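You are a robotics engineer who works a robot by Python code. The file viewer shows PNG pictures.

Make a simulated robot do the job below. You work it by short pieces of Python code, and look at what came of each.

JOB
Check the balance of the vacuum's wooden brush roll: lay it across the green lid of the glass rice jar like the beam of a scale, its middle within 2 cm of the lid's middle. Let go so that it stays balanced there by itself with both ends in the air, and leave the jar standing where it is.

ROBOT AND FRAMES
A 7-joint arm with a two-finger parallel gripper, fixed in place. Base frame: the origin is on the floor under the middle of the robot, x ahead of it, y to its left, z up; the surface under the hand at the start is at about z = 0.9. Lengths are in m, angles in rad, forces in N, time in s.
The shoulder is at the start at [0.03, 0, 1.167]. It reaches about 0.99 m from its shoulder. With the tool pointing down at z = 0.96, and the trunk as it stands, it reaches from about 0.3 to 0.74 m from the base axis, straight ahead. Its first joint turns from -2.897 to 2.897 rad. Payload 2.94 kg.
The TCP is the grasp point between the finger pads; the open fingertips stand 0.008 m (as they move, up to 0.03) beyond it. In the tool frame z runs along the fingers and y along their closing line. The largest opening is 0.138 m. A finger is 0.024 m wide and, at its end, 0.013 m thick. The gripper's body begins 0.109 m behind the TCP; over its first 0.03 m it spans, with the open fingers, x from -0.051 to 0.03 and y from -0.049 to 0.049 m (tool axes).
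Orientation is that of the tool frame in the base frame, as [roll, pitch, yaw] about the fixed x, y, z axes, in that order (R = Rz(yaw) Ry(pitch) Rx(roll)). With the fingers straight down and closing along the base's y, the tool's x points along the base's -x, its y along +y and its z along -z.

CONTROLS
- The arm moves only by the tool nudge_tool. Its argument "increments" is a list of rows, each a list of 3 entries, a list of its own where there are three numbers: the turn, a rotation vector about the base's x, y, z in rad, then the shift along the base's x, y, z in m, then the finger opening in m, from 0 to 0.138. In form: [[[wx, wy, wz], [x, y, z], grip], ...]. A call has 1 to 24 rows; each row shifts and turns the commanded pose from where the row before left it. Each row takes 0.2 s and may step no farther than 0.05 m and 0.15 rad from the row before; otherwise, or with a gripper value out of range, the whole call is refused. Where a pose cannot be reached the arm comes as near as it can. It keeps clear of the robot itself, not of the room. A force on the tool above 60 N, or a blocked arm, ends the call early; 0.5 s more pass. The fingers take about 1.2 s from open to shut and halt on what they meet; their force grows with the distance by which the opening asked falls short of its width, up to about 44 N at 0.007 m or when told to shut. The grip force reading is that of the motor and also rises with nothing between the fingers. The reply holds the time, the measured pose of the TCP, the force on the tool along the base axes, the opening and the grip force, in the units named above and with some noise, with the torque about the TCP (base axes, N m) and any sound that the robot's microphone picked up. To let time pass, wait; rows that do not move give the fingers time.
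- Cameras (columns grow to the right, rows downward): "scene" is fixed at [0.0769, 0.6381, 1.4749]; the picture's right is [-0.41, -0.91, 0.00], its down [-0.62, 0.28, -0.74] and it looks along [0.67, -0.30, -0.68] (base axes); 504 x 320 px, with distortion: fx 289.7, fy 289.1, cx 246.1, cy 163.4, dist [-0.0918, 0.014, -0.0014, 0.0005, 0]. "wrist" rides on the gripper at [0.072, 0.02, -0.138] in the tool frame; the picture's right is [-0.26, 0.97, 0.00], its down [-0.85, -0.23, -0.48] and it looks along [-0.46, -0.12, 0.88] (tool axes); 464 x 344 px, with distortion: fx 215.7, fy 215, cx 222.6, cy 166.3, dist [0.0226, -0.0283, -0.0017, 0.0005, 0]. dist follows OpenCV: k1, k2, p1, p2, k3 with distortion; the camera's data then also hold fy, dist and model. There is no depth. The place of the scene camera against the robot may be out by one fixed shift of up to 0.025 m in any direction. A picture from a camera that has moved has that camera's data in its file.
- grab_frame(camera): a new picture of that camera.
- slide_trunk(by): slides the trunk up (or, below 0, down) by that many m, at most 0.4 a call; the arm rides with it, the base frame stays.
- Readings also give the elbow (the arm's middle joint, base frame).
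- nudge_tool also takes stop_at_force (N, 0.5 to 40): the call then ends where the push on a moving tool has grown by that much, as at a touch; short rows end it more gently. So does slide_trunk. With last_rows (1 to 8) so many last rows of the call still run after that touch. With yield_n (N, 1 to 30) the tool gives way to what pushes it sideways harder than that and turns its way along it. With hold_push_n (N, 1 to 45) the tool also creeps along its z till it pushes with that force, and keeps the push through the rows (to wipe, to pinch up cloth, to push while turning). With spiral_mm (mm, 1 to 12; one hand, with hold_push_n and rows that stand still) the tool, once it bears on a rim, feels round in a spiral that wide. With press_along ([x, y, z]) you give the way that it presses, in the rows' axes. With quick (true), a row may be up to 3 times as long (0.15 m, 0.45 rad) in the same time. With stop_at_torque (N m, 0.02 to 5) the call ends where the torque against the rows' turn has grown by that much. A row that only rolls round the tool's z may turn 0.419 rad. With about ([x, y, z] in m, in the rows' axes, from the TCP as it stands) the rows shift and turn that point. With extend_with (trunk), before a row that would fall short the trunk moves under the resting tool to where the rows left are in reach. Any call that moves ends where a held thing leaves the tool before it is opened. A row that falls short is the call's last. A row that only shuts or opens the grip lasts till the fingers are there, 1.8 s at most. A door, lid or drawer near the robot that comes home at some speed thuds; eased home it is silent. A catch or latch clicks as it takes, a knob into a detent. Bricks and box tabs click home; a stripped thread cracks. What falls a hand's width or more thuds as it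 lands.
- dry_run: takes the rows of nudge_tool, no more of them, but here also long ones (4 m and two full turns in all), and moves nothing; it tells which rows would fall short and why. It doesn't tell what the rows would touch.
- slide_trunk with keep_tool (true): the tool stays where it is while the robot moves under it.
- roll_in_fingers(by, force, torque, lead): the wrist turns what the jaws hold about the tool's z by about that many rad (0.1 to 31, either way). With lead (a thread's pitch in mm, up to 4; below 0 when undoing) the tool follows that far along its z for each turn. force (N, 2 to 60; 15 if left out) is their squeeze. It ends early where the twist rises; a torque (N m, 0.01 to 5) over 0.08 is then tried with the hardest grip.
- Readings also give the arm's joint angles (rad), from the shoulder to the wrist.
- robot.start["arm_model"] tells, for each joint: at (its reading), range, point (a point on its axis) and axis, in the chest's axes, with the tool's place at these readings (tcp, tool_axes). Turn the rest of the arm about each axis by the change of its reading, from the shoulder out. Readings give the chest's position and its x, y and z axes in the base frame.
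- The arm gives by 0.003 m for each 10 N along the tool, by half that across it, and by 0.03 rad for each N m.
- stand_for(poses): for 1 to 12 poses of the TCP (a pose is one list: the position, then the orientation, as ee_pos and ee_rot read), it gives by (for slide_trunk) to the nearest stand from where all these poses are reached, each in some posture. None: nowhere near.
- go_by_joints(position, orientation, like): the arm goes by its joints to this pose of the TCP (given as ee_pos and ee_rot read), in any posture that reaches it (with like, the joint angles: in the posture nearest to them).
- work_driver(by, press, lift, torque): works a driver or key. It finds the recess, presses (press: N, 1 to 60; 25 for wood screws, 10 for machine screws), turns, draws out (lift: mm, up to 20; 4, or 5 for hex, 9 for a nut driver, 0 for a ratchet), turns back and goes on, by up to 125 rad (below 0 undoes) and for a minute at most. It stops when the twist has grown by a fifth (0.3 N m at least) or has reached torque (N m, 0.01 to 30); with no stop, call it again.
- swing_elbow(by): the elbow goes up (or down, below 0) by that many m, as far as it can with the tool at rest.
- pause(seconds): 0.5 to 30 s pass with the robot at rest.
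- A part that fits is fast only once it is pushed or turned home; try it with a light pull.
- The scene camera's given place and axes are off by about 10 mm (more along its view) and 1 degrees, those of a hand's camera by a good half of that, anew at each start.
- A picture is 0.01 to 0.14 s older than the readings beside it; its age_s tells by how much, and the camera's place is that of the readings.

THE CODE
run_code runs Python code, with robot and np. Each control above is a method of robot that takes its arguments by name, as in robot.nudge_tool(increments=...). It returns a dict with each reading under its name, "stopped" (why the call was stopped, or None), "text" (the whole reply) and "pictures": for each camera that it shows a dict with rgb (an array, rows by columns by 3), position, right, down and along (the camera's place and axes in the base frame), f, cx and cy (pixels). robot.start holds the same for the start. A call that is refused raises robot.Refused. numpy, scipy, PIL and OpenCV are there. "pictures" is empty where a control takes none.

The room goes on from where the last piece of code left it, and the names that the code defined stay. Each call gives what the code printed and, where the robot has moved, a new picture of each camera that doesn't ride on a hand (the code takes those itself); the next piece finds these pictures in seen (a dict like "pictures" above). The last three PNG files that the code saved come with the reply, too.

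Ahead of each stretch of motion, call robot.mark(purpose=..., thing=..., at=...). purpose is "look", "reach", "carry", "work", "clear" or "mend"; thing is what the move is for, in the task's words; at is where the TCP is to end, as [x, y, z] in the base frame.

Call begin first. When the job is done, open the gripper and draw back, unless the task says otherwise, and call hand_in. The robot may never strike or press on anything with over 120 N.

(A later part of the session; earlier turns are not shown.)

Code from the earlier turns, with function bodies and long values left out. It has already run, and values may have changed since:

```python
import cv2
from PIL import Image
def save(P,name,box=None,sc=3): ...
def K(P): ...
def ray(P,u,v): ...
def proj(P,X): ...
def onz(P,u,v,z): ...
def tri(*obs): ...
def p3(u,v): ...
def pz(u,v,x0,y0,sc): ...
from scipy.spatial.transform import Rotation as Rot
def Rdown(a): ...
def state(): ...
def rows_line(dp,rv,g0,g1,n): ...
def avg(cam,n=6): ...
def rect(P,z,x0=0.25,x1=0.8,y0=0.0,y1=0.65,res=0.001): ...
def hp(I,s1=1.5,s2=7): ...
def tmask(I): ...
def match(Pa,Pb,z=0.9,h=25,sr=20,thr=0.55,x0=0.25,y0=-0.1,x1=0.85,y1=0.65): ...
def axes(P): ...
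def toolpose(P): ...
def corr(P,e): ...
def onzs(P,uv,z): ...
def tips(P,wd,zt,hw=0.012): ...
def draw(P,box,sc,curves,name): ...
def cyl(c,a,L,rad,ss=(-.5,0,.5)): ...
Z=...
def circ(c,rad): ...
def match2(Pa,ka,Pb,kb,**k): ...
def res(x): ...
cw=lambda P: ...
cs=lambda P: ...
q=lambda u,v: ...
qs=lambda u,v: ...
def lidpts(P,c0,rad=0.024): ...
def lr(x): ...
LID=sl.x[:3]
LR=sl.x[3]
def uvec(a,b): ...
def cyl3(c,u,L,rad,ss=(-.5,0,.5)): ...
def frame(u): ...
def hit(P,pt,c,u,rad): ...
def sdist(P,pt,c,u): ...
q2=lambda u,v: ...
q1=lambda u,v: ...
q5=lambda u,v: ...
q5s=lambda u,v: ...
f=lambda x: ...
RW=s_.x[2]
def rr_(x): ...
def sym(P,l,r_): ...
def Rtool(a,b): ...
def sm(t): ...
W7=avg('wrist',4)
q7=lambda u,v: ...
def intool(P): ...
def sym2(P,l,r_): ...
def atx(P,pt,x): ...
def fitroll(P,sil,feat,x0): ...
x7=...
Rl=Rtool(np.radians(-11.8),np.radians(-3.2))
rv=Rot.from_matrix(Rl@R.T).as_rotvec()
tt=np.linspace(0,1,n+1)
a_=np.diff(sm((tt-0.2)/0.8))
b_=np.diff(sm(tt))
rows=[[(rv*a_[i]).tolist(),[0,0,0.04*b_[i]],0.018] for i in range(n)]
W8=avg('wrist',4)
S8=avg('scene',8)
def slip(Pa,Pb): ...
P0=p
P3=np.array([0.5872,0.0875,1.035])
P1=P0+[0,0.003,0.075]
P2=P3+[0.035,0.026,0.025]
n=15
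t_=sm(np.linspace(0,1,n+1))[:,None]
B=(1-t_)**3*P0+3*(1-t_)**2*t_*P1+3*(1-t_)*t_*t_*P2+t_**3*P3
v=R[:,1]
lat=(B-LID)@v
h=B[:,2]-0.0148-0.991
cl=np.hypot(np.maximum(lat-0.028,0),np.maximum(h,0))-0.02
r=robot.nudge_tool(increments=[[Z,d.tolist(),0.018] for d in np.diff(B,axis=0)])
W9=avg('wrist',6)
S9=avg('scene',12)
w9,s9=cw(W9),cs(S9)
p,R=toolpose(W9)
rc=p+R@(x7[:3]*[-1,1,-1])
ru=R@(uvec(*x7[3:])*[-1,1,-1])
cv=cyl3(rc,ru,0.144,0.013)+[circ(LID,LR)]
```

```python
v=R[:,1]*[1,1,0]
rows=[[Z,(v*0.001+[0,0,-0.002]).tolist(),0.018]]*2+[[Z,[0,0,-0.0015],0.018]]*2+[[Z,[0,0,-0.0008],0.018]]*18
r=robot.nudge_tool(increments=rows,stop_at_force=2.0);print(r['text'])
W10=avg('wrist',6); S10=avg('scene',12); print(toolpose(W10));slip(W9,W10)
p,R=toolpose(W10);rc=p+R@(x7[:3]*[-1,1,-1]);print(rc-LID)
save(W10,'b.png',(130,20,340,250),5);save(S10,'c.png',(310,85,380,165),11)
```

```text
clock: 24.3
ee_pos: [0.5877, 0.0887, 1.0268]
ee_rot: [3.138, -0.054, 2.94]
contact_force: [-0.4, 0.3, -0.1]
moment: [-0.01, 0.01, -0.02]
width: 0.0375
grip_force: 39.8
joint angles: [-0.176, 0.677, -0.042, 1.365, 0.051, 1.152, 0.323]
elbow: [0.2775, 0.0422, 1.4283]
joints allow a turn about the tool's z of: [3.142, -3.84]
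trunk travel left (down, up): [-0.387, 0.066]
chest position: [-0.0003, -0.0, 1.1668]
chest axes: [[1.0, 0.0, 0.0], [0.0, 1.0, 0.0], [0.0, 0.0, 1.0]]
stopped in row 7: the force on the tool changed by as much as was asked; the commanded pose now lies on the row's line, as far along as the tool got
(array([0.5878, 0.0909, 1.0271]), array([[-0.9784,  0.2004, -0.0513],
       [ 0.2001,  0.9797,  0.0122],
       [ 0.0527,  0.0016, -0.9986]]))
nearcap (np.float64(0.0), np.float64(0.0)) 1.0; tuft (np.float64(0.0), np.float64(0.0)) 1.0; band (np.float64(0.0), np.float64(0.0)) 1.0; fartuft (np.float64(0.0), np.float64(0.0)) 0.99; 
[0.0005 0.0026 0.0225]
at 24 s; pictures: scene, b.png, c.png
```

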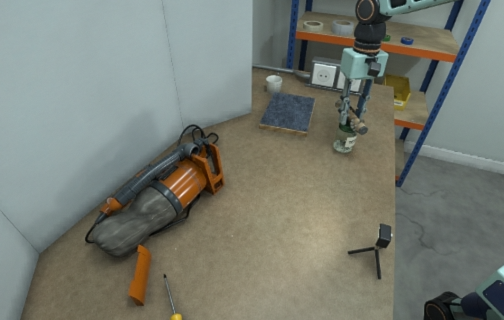

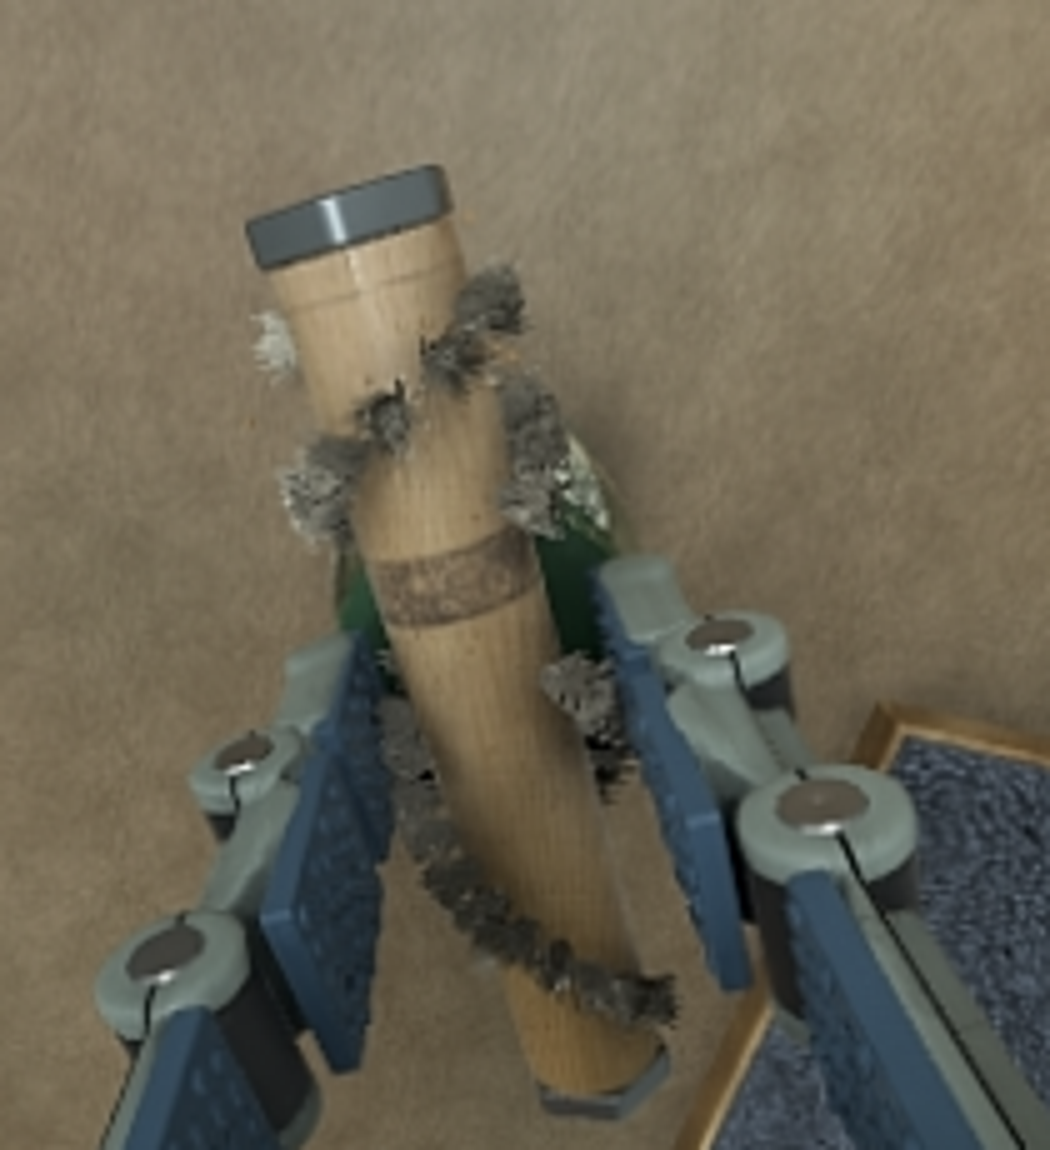

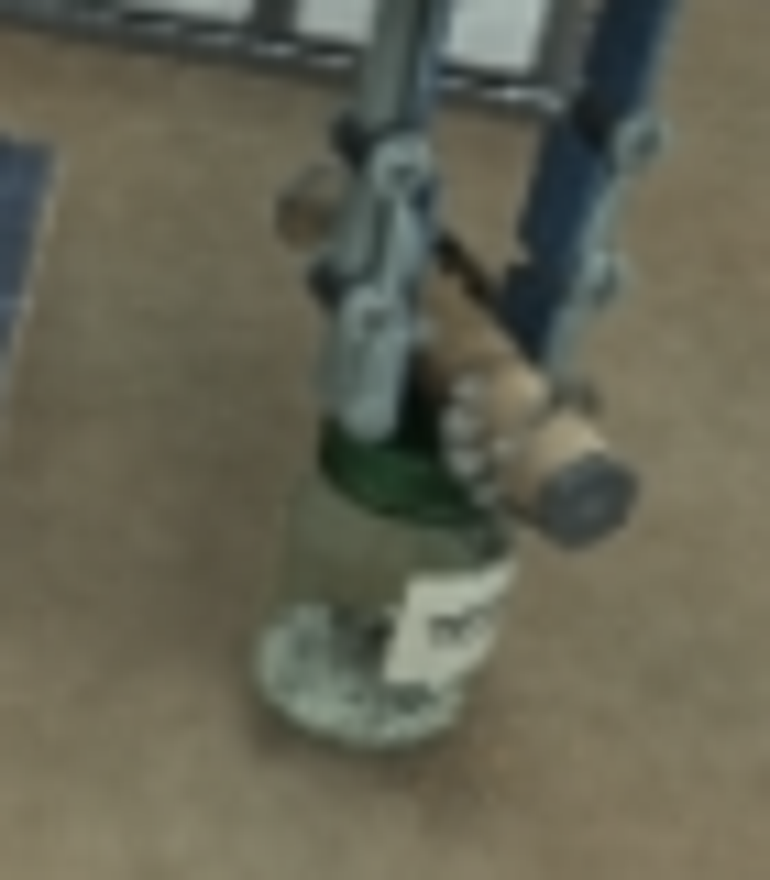

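```python
r=robot.pause(seconds=0.8);print(r['text'])
```

```text
clock: 25.1
ee_pos: [0.5877, 0.0887, 1.0268]
ee_rot: [3.138, -0.054, 2.94]
contact_force: [-0.4, 0.6, 0.2]
mean force: [0.18, -0.04, 0.05]
moment: [-0.01, -0.01, 0.0]
width: 0.0375
grip_force: 39.6
joint angles: [-0.176, 0.677, -0.042, 1.365, 0.051, 1.152, 0.323]
elbow: [0.2775, 0.0422, 1.4283]
trunk travel left (down, up): [-0.387, 0.066]
chest position: [-0.0003, -0.0, 1.1668]
chest axes: [[1.0, 0.0, 0.0], [0.0, 1.0, 0.0], [0.0, 0.0, 1.0]]
at 25 s; pictures: scene
```

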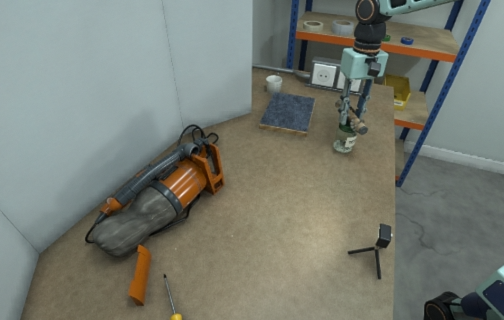

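```python
r=robot.nudge_tool(increments=[[Z,[0,0,-0.0004],0.018]]+[[Z,Z,0.018]]*5);print(r['text'])
W11=avg('wrist',4);print(toolpose(W11)[0]);slip(W10,W11)
```

```text
clock: 26.3
ee_pos: [0.5877, 0.0887, 1.0268]
ee_rot: [3.138, -0.054, 2.94]
contact_force: [-0.3, 0.0, 0.8]
mean force: [-0.05, 0.17, 0.04]
moment: [0.0, -0.01, -0.01]
width: 0.0375
grip_force: 39.6
joint angles: [-0.176, 0.677, -0.042, 1.365, 0.051, 1.152, 0.323]
elbow: [0.2775, 0.0422, 1.4283]
joints allow a turn about the tool's z of: [3.142, -3.84]
trunk travel left (down, up): [-0.387, 0.066]
chest position: [-0.0003, -0.0, 1.1668]
chest axes: [[1.0, 0.0, 0.0], [0.0, 1.0, 0.0], [0.0, 0.0, 1.0]]
[0.5878 0.0908 1.0271]
nearcap (np.float64(0.0), np.float64(0.0)) 1.0; tuft (np.float64(0.0), np.float64(0.0)) 1.0; band (np.float64(0.0), np.float64(0.0)) 1.0; fartuft (np.float64(0.0), np.float64(0.0)) 1.0;
at 26 s; pictures: scene
```

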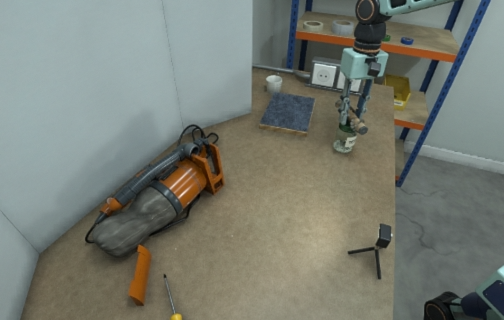

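```python
r=robot.nudge_tool(increments=[[Z,[0,0,-0.0008],0.018]]+[[Z,Z,0.018]]*4);print(r['text'])
W11=avg('wrist',4);print(toolpose(W11)[0]);slip(W10,W11)
```

```text
clock: 27.4
ee_pos: [0.5877, 0.0887, 1.0268]
ee_rot: [3.138, -0.054, 2.94]
contact_force: [-0.8, 0.5, 0.0]
mean force: [-0.2, -0.12, -0.01]
moment: [-0.03, -0.03, -0.01]
width: 0.0375
grip_force: 40.0
joint angles: [-0.176, 0.677, -0.042, 1.365, 0.051, 1.152, 0.323]
elbow: [0.2775, 0.0422, 1.4283]
joints allow a turn about the tool's z of: [3.142, -3.84]
trunk travel left (down, up): [-0.387, 0.066]
chest position: [-0.0003, -0.0, 1.1668]
chest axes: [[1.0, 0.0, 0.0], [0.0, 1.0, 0.0], [0.0, 0.0, 1.0]]
[0.5878 0.0909 1.0271]
nearcap (np.float64(0.0), np.float64(0.0)) 1.0; tuft (np.float64(0.0), np.float64(0.0)) 1.0; band (np.float64(0.0), np.float64(0.0)) 1.0; fartuft (np.float64(0.0), np.float64(0.0)) 1.0;
at 27 s; pictures: scene
```

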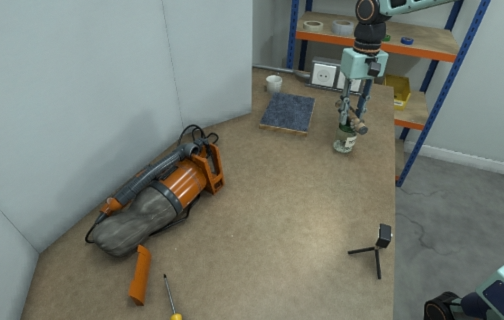

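```python
r=robot.nudge_tool(increments=[[Z,[0,0,-0.0007],0.018]]*10,stop_at_force=3.0);print(r['text'])
W11=avg('wrist',4);print(toolpose(W11)[0]);slip(W10,W11)
```

```text
clock: 28.6
ee_pos: [0.5876, 0.0885, 1.0268]
ee_rot: [3.138, -0.054, 2.94]
contact_force: [0.1, 0.4, 0.0]
moment: [0.01, 0.0, 0.01]
width: 0.0375
grip_force: 40.2
joint angles: [-0.176, 0.675, -0.042, 1.367, 0.052, 1.15, 0.321]
elbow: [0.2775, 0.0422, 1.4283]
joints allow a turn about the tool's z of: [3.142, -3.84]
trunk travel left (down, up): [-0.387, 0.066]
chest position: [-0.0003, -0.0, 1.1668]
chest axes: [[1.0, 0.0, 0.0], [0.0, 1.0, 0.0], [0.0, 0.0, 1.0]]
stopped in row 3: the force on the tool changed by as much as was asked; the commanded pose now lies on the row's line, as far along as the tool got
[0.5876 0.0906 1.027 ]
nearcap (np.float64(0.0), np.float64(0.0)) 1.0; tuft (np.float64(0.0), np.float64(0.0)) 1.0; band (np.float64(0.0), np.float64(0.0)) 1.0; fartuft (np.float64(0.0), np.float64(0.0)) 1.0;
at 29 s; pictures: scene
```

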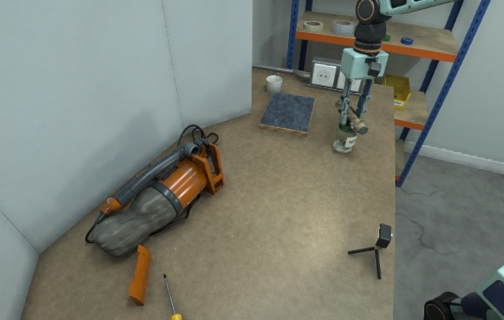

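```python
robot.mark(purpose='clear',thing='wooden brush roll',at=[0.588,0.09,1.13])
r=robot.nudge_tool(increments=[[Z,Z,g] for g in (0.031,0.0342,0.0342,0.0374,0.0374,0.0406,0.0406,0.0406,0.044,0.044)]);print(r['text'])
W12=avg('wrist',3);print(toolpose(W12)[0]);slip(W11,W12)
W13=avg('wrist',3);slip(W12,W13)
save(W13,'b.png',(130,20,340,250),5)
```

```text
clock: 30.7
ee_pos: [0.5875, 0.0884, 1.0269]
ee_rot: [3.138, -0.054, 2.94]
contact_force: [0.0, -0.9, 0.6]
mean force: [0.02, 0.25, 0.31]
moment: [0.0, 0.02, -0.02]
width: 0.0439
grip_force: 0.1
joint angles: [-0.176, 0.675, -0.042, 1.367, 0.051, 1.15, 0.323]
elbow: [0.2775, 0.0422, 1.4283]
joints allow a turn about the tool's z of: [3.142, -3.84]
trunk travel left (down, up): [-0.387, 0.066]
chest position: [-0.0003, -0.0, 1.1668]
chest axes: [[1.0, 0.0, 0.0], [0.0, 1.0, 0.0], [0.0, 0.0, 1.0]]
[0.5876 0.0906 1.0272]
nearcap (np.float64(5.375), np.float64(-4.375)) 0.92; tuft (np.float64(3.5), np.float64(-6.375)) 0.81; band (np.float64(1.0), np.float64(-5.75)) 0.92; fartuft (np.float64(-2.375), np.float64(-1.0)) 0.77; 
nearcap (np.float64(0.0), np.float64(0.0)) 1.0; tuft (np.float64(0.0), np.float64(0.0)) 1.0; band (np.float64(0.0), np.float64(0.0)) 1.0; fartuft (np.float64(0.0), np.float64(0.0)) 1.0;
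at 31 s; pictures: scene, b.png
```

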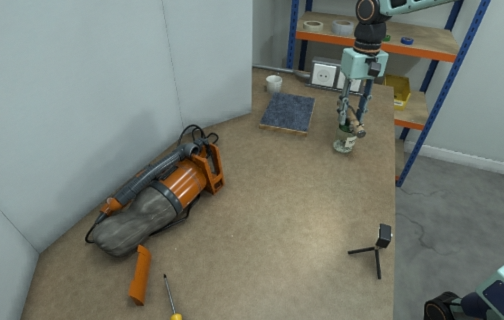

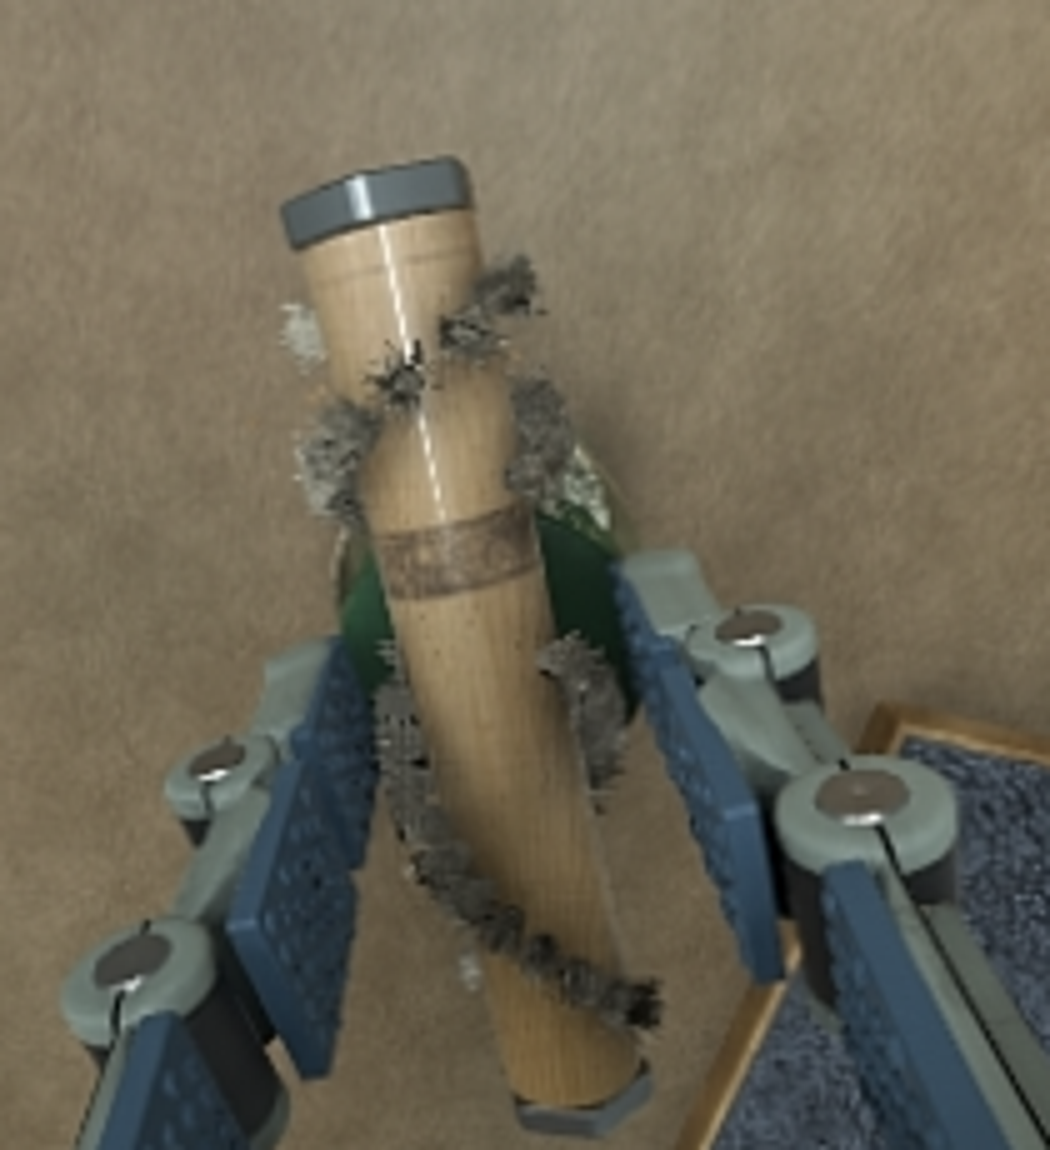

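```python
W13=avg('wrist',8);S13=avg('scene',20)
t13=intool(W13)
x13=fitroll(t13,[q7(*p_) for p_ in[(303,265),(473,222),(330,380),(372,545),(386,605),(538,545),(546,605),(486,1000),(508,1085),(622,950),(601,850)]],dict(nearcap=(q7(358,175),.014),band1=(q7(450,526),RW),band2=(q7(462,591),RW),farwood=(q7(585,1106),RW),farcap=(q7(592,1139),.0135)),x7)
p,R=toolpose(W13);rc=p+R@(x13[:3]*[-1,1,-1]);ru=R@(uvec(*x13[3:])*[-1,1,-1]);print(rc,np.degrees(np.arcsin(ru[2])),rc-LID)
cv=cyl3(rc,ru,0.144,0.013)+[circ(LID,LR)]
draw(cs(S13),(310,85,380,165),11,cv,'b.png');save(W13,'a.png',(170,100,290,210),9)
I=np.asarray(S13['rgb'])[95:160,325:380]; I=np.clip((I-5)*1.8,0,255).astype(np.uint8)
Image.fromarray(cv2.resize(I,None,fx=15,fy=15,interpolation=cv2.INTER_LANCZOS4)).save('c.png')
```

```text
[ 0.001  -0.0017 -0.0187] [-3.0809 10.4838] [-1.5  0.  -0.2 -0.5  0.3 -0.2 -3.3  0.1 -0.4  0.8  0.4 -1.5  0.1  1.5
 -1.8  1.6] [0.0002 0.0001 0.0005 0.0015 0.0074]
[0.5873 0.089  1.0085] 7.491723297823014 [-0.0006  0.0021  0.0185]
at 31 s; pictures: b.png, a.png, c.png
```

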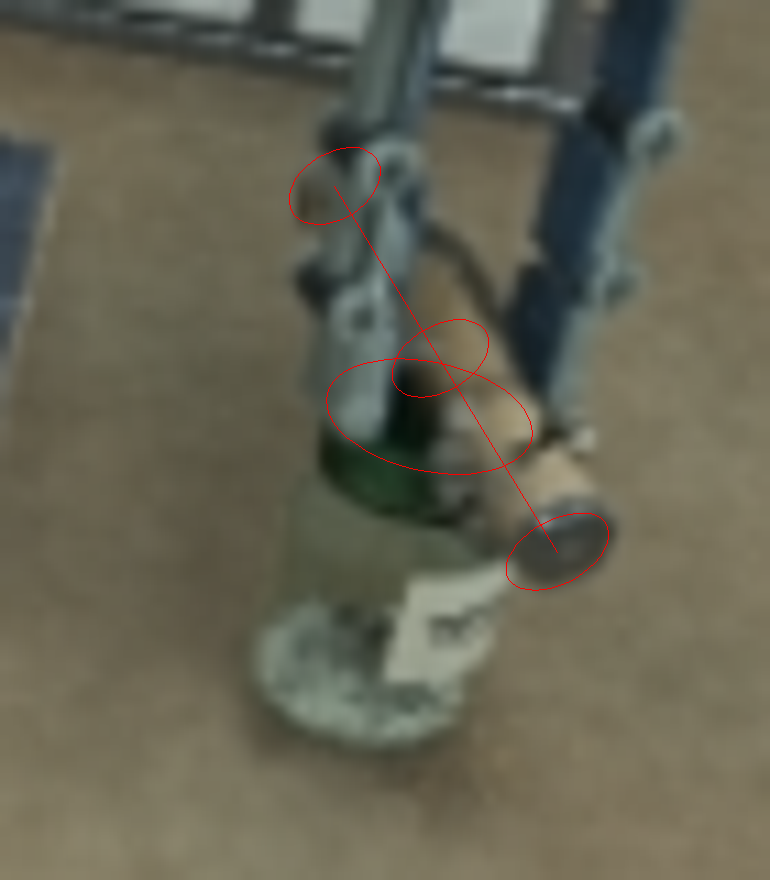

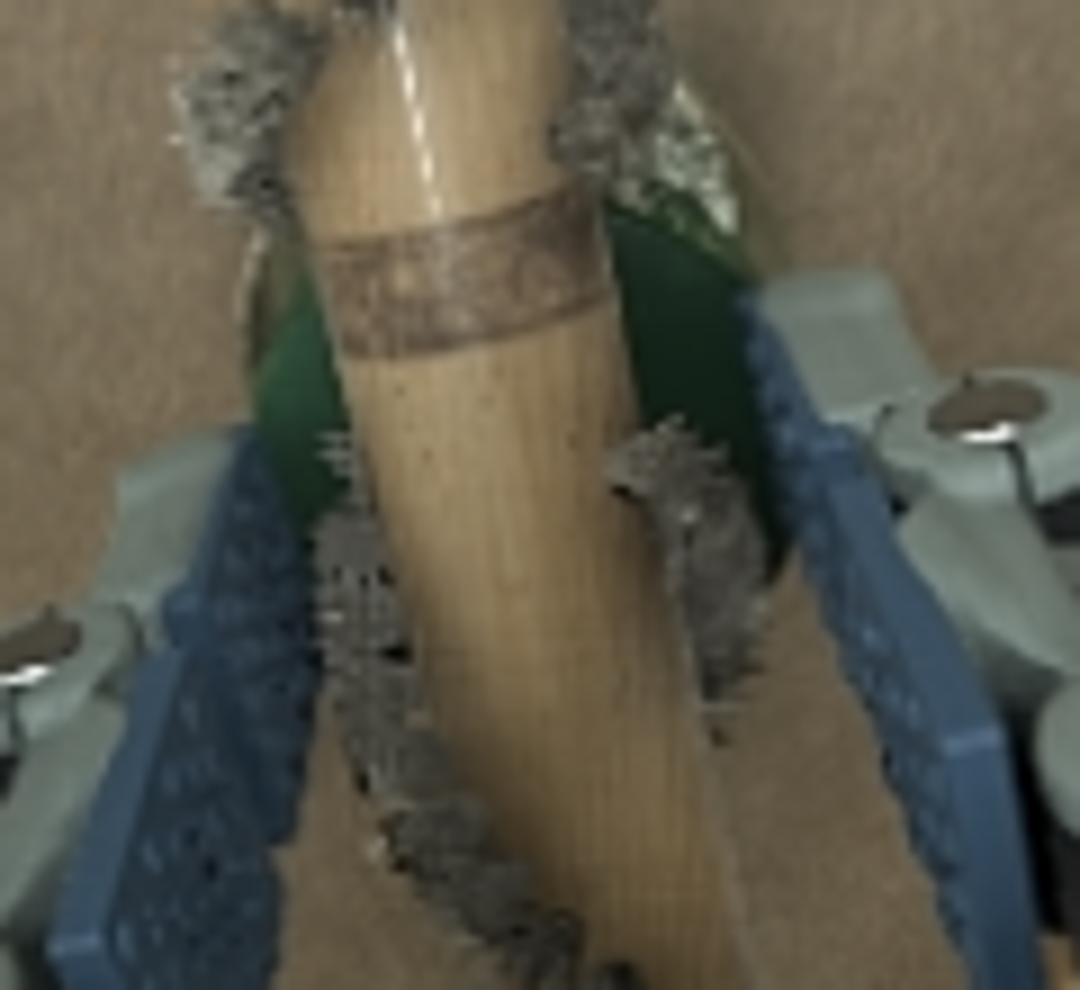

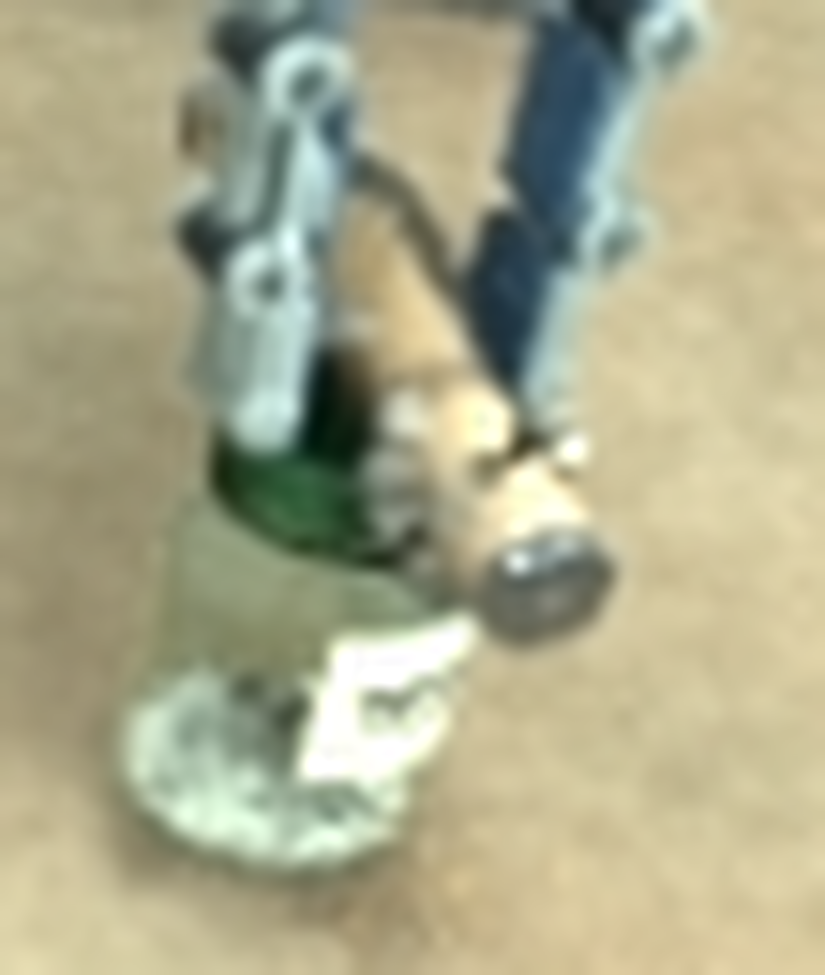

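```python
r=robot.nudge_tool(increments=[[Z,Z,g] for g in (0.0475,0.051,0.055,0.055)]);print(r['text'])
W14=avg('wrist',4);slip(W13,W14)
save(W14,'b.png',(130,20,340,250),5)
```

```text
clock: 31.7
ee_pos: [0.5874, 0.0884, 1.0269]
ee_rot: [3.138, -0.054, 2.94]
contact_force: [0.2, 0.2, -0.5]
mean force: [-0.03, 0.28, 0.1]
moment: [-0.01, 0.02, 0.0]
width: 0.0557
grip_force: 0.0
joint angles: [-0.176, 0.675, -0.042, 1.368, 0.051, 1.15, 0.323]
elbow: [0.2775, 0.0422, 1.4283]
joints allow a turn about the tool's z of: [3.142, -3.84]
trunk travel left (down, up): [-0.387, 0.066]
chest position: [-0.0003, -0.0, 1.1668]
chest axes: [[1.0, 0.0, 0.0], [0.0, 1.0, 0.0], [0.0, 0.0, 1.0]]
nearcap (np.float64(0.0), np.float64(0.0)) 1.0; tuft (np.float64(0.0), np.float64(0.0)) 0.98; band (np.float64(0.0), np.float64(0.0)) 1.0; fartuft (np.float64(0.0), np.float64(0.125)) 0.97;
at 32 s; pictures: scene, b.png
```

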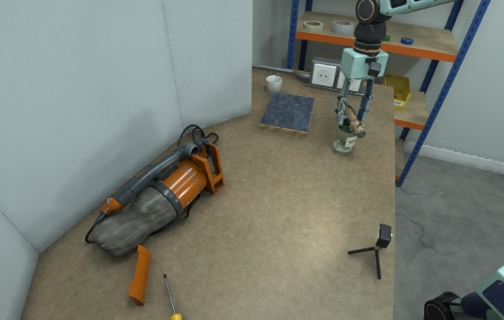

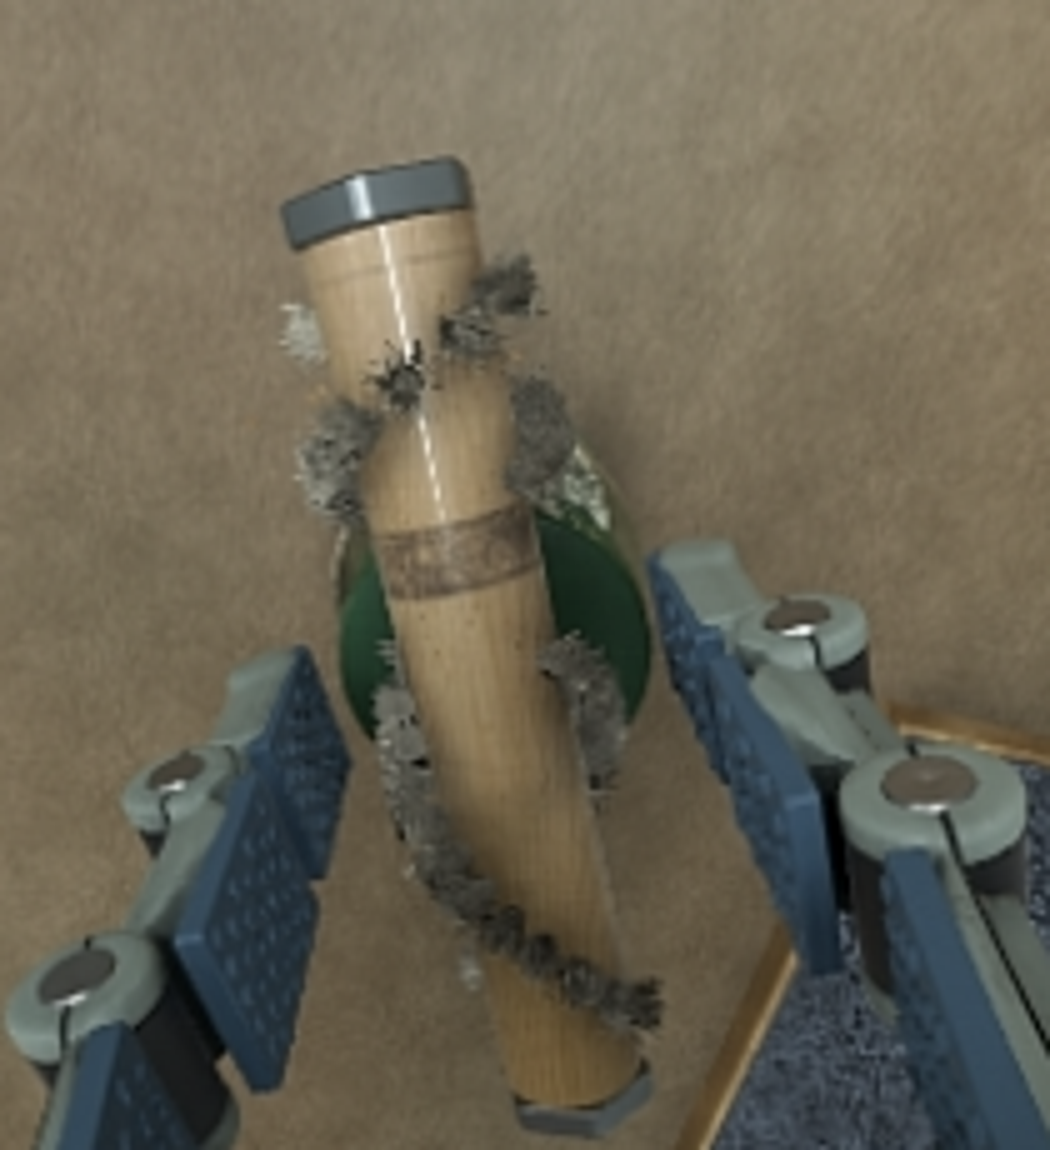

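```python
robot.mark(purpose='clear',thing='wooden brush roll',at=[0.5875,0.089,1.167])
r=robot.nudge_tool(increments=rows_line([0,0,0.14],Z,0.055,0.11,10));print(r['text'])
W15=avg('wrist',8);S15=avg('scene',20);w15,s15=cw(W15),cs(S15)
cv=cyl3(rc,ru,0.144,0.013)+[circ(LID,LR)]
draw(w15,(165,30,275,190),7,cv,'a.png');save(S15,'b.png',(310,85,385,165),12);save(S15,'c.png')
```

```text
clock: 34.1
ee_pos: [0.5885, 0.0896, 1.1654]
ee_rot: [-3.14, -0.049, 2.94]
contact_force: [0.2, 1.3, 0.3]
moment: [0.0, -0.02, -0.05]
width: 0.1086
grip_force: 0.0
joint angles: [-0.18, 0.585, -0.045, 1.115, 0.04, 1.489, 0.339]
elbow: [0.2524, 0.0399, 1.4501]
joints allow a turn about the tool's z of: [2.967, -3.665]
trunk travel left (down, up): [-0.387, 0.066]
chest position: [-0.0004, -0.0, 1.1668]
chest axes: [[1.0, 0.0, 0.0001], [0.0, 1.0, 0.0], [-0.0001, 0.0, 1.0]]
at 34 s; pictures: scene, a.png, b.png, c.png
```

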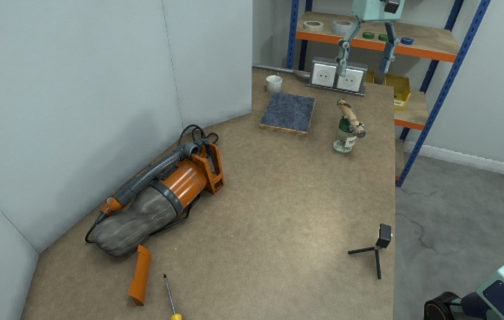

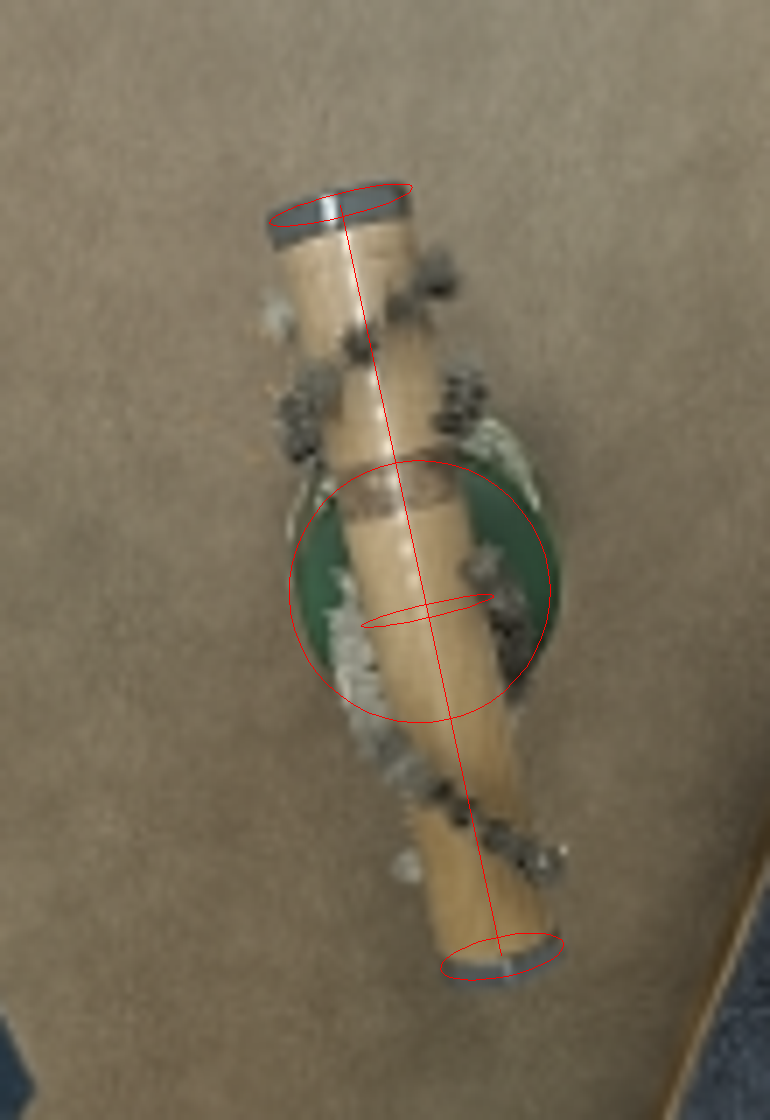

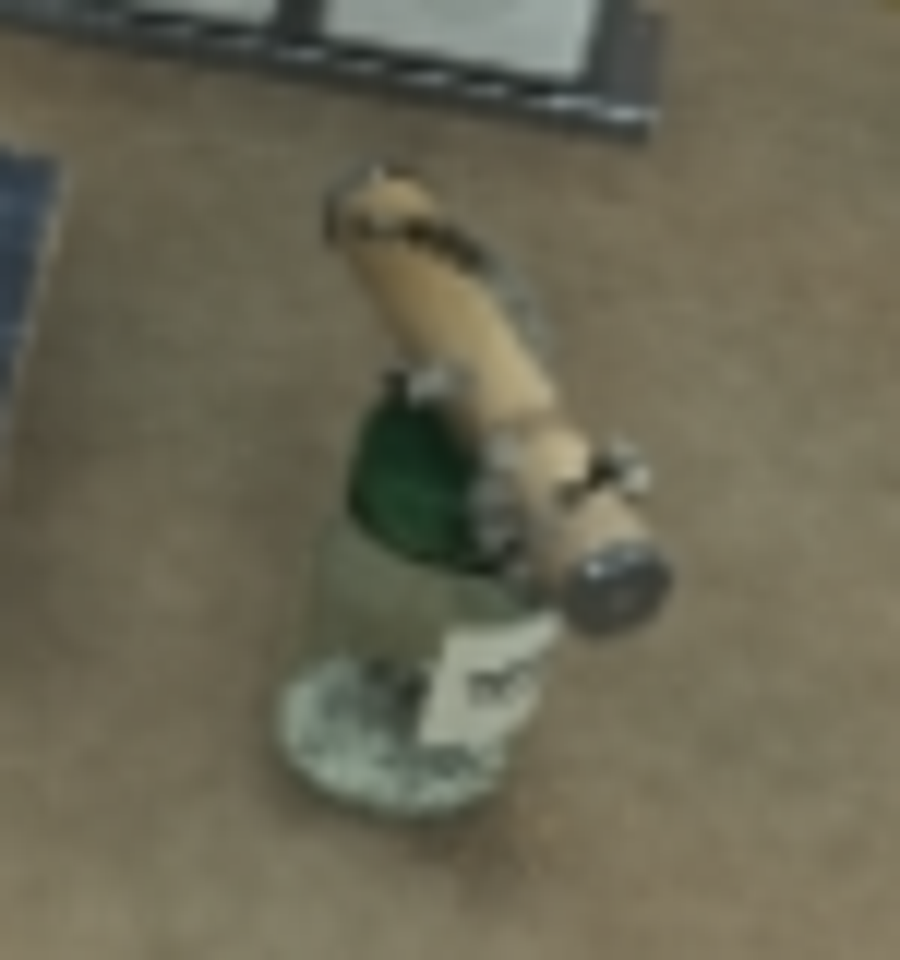

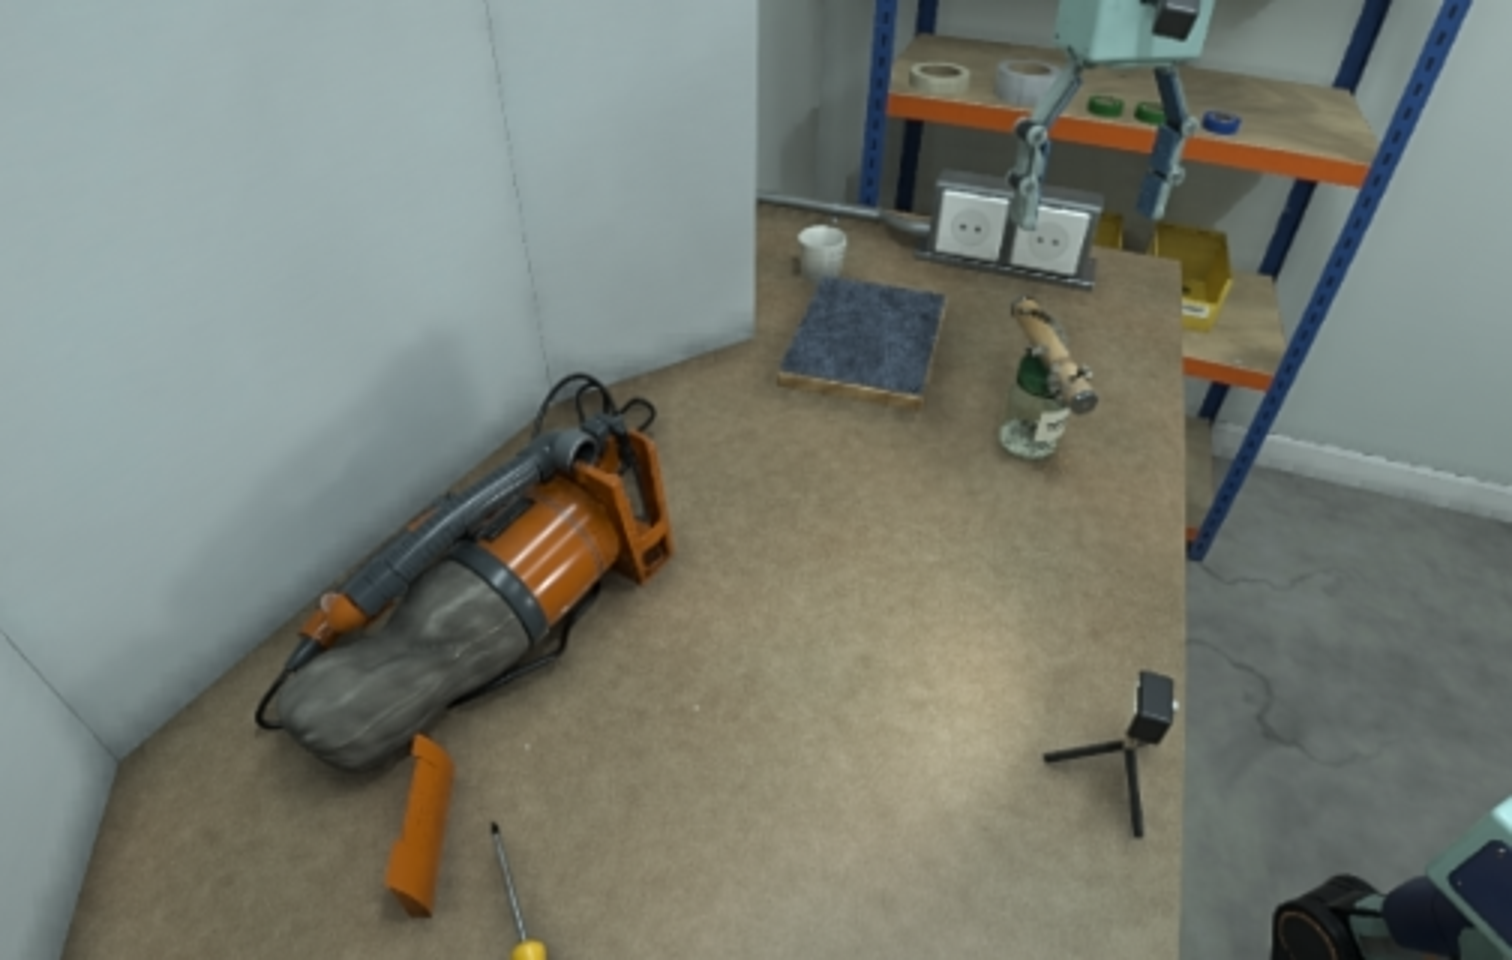

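Request:
hand_in()

```text
Handed in.
```

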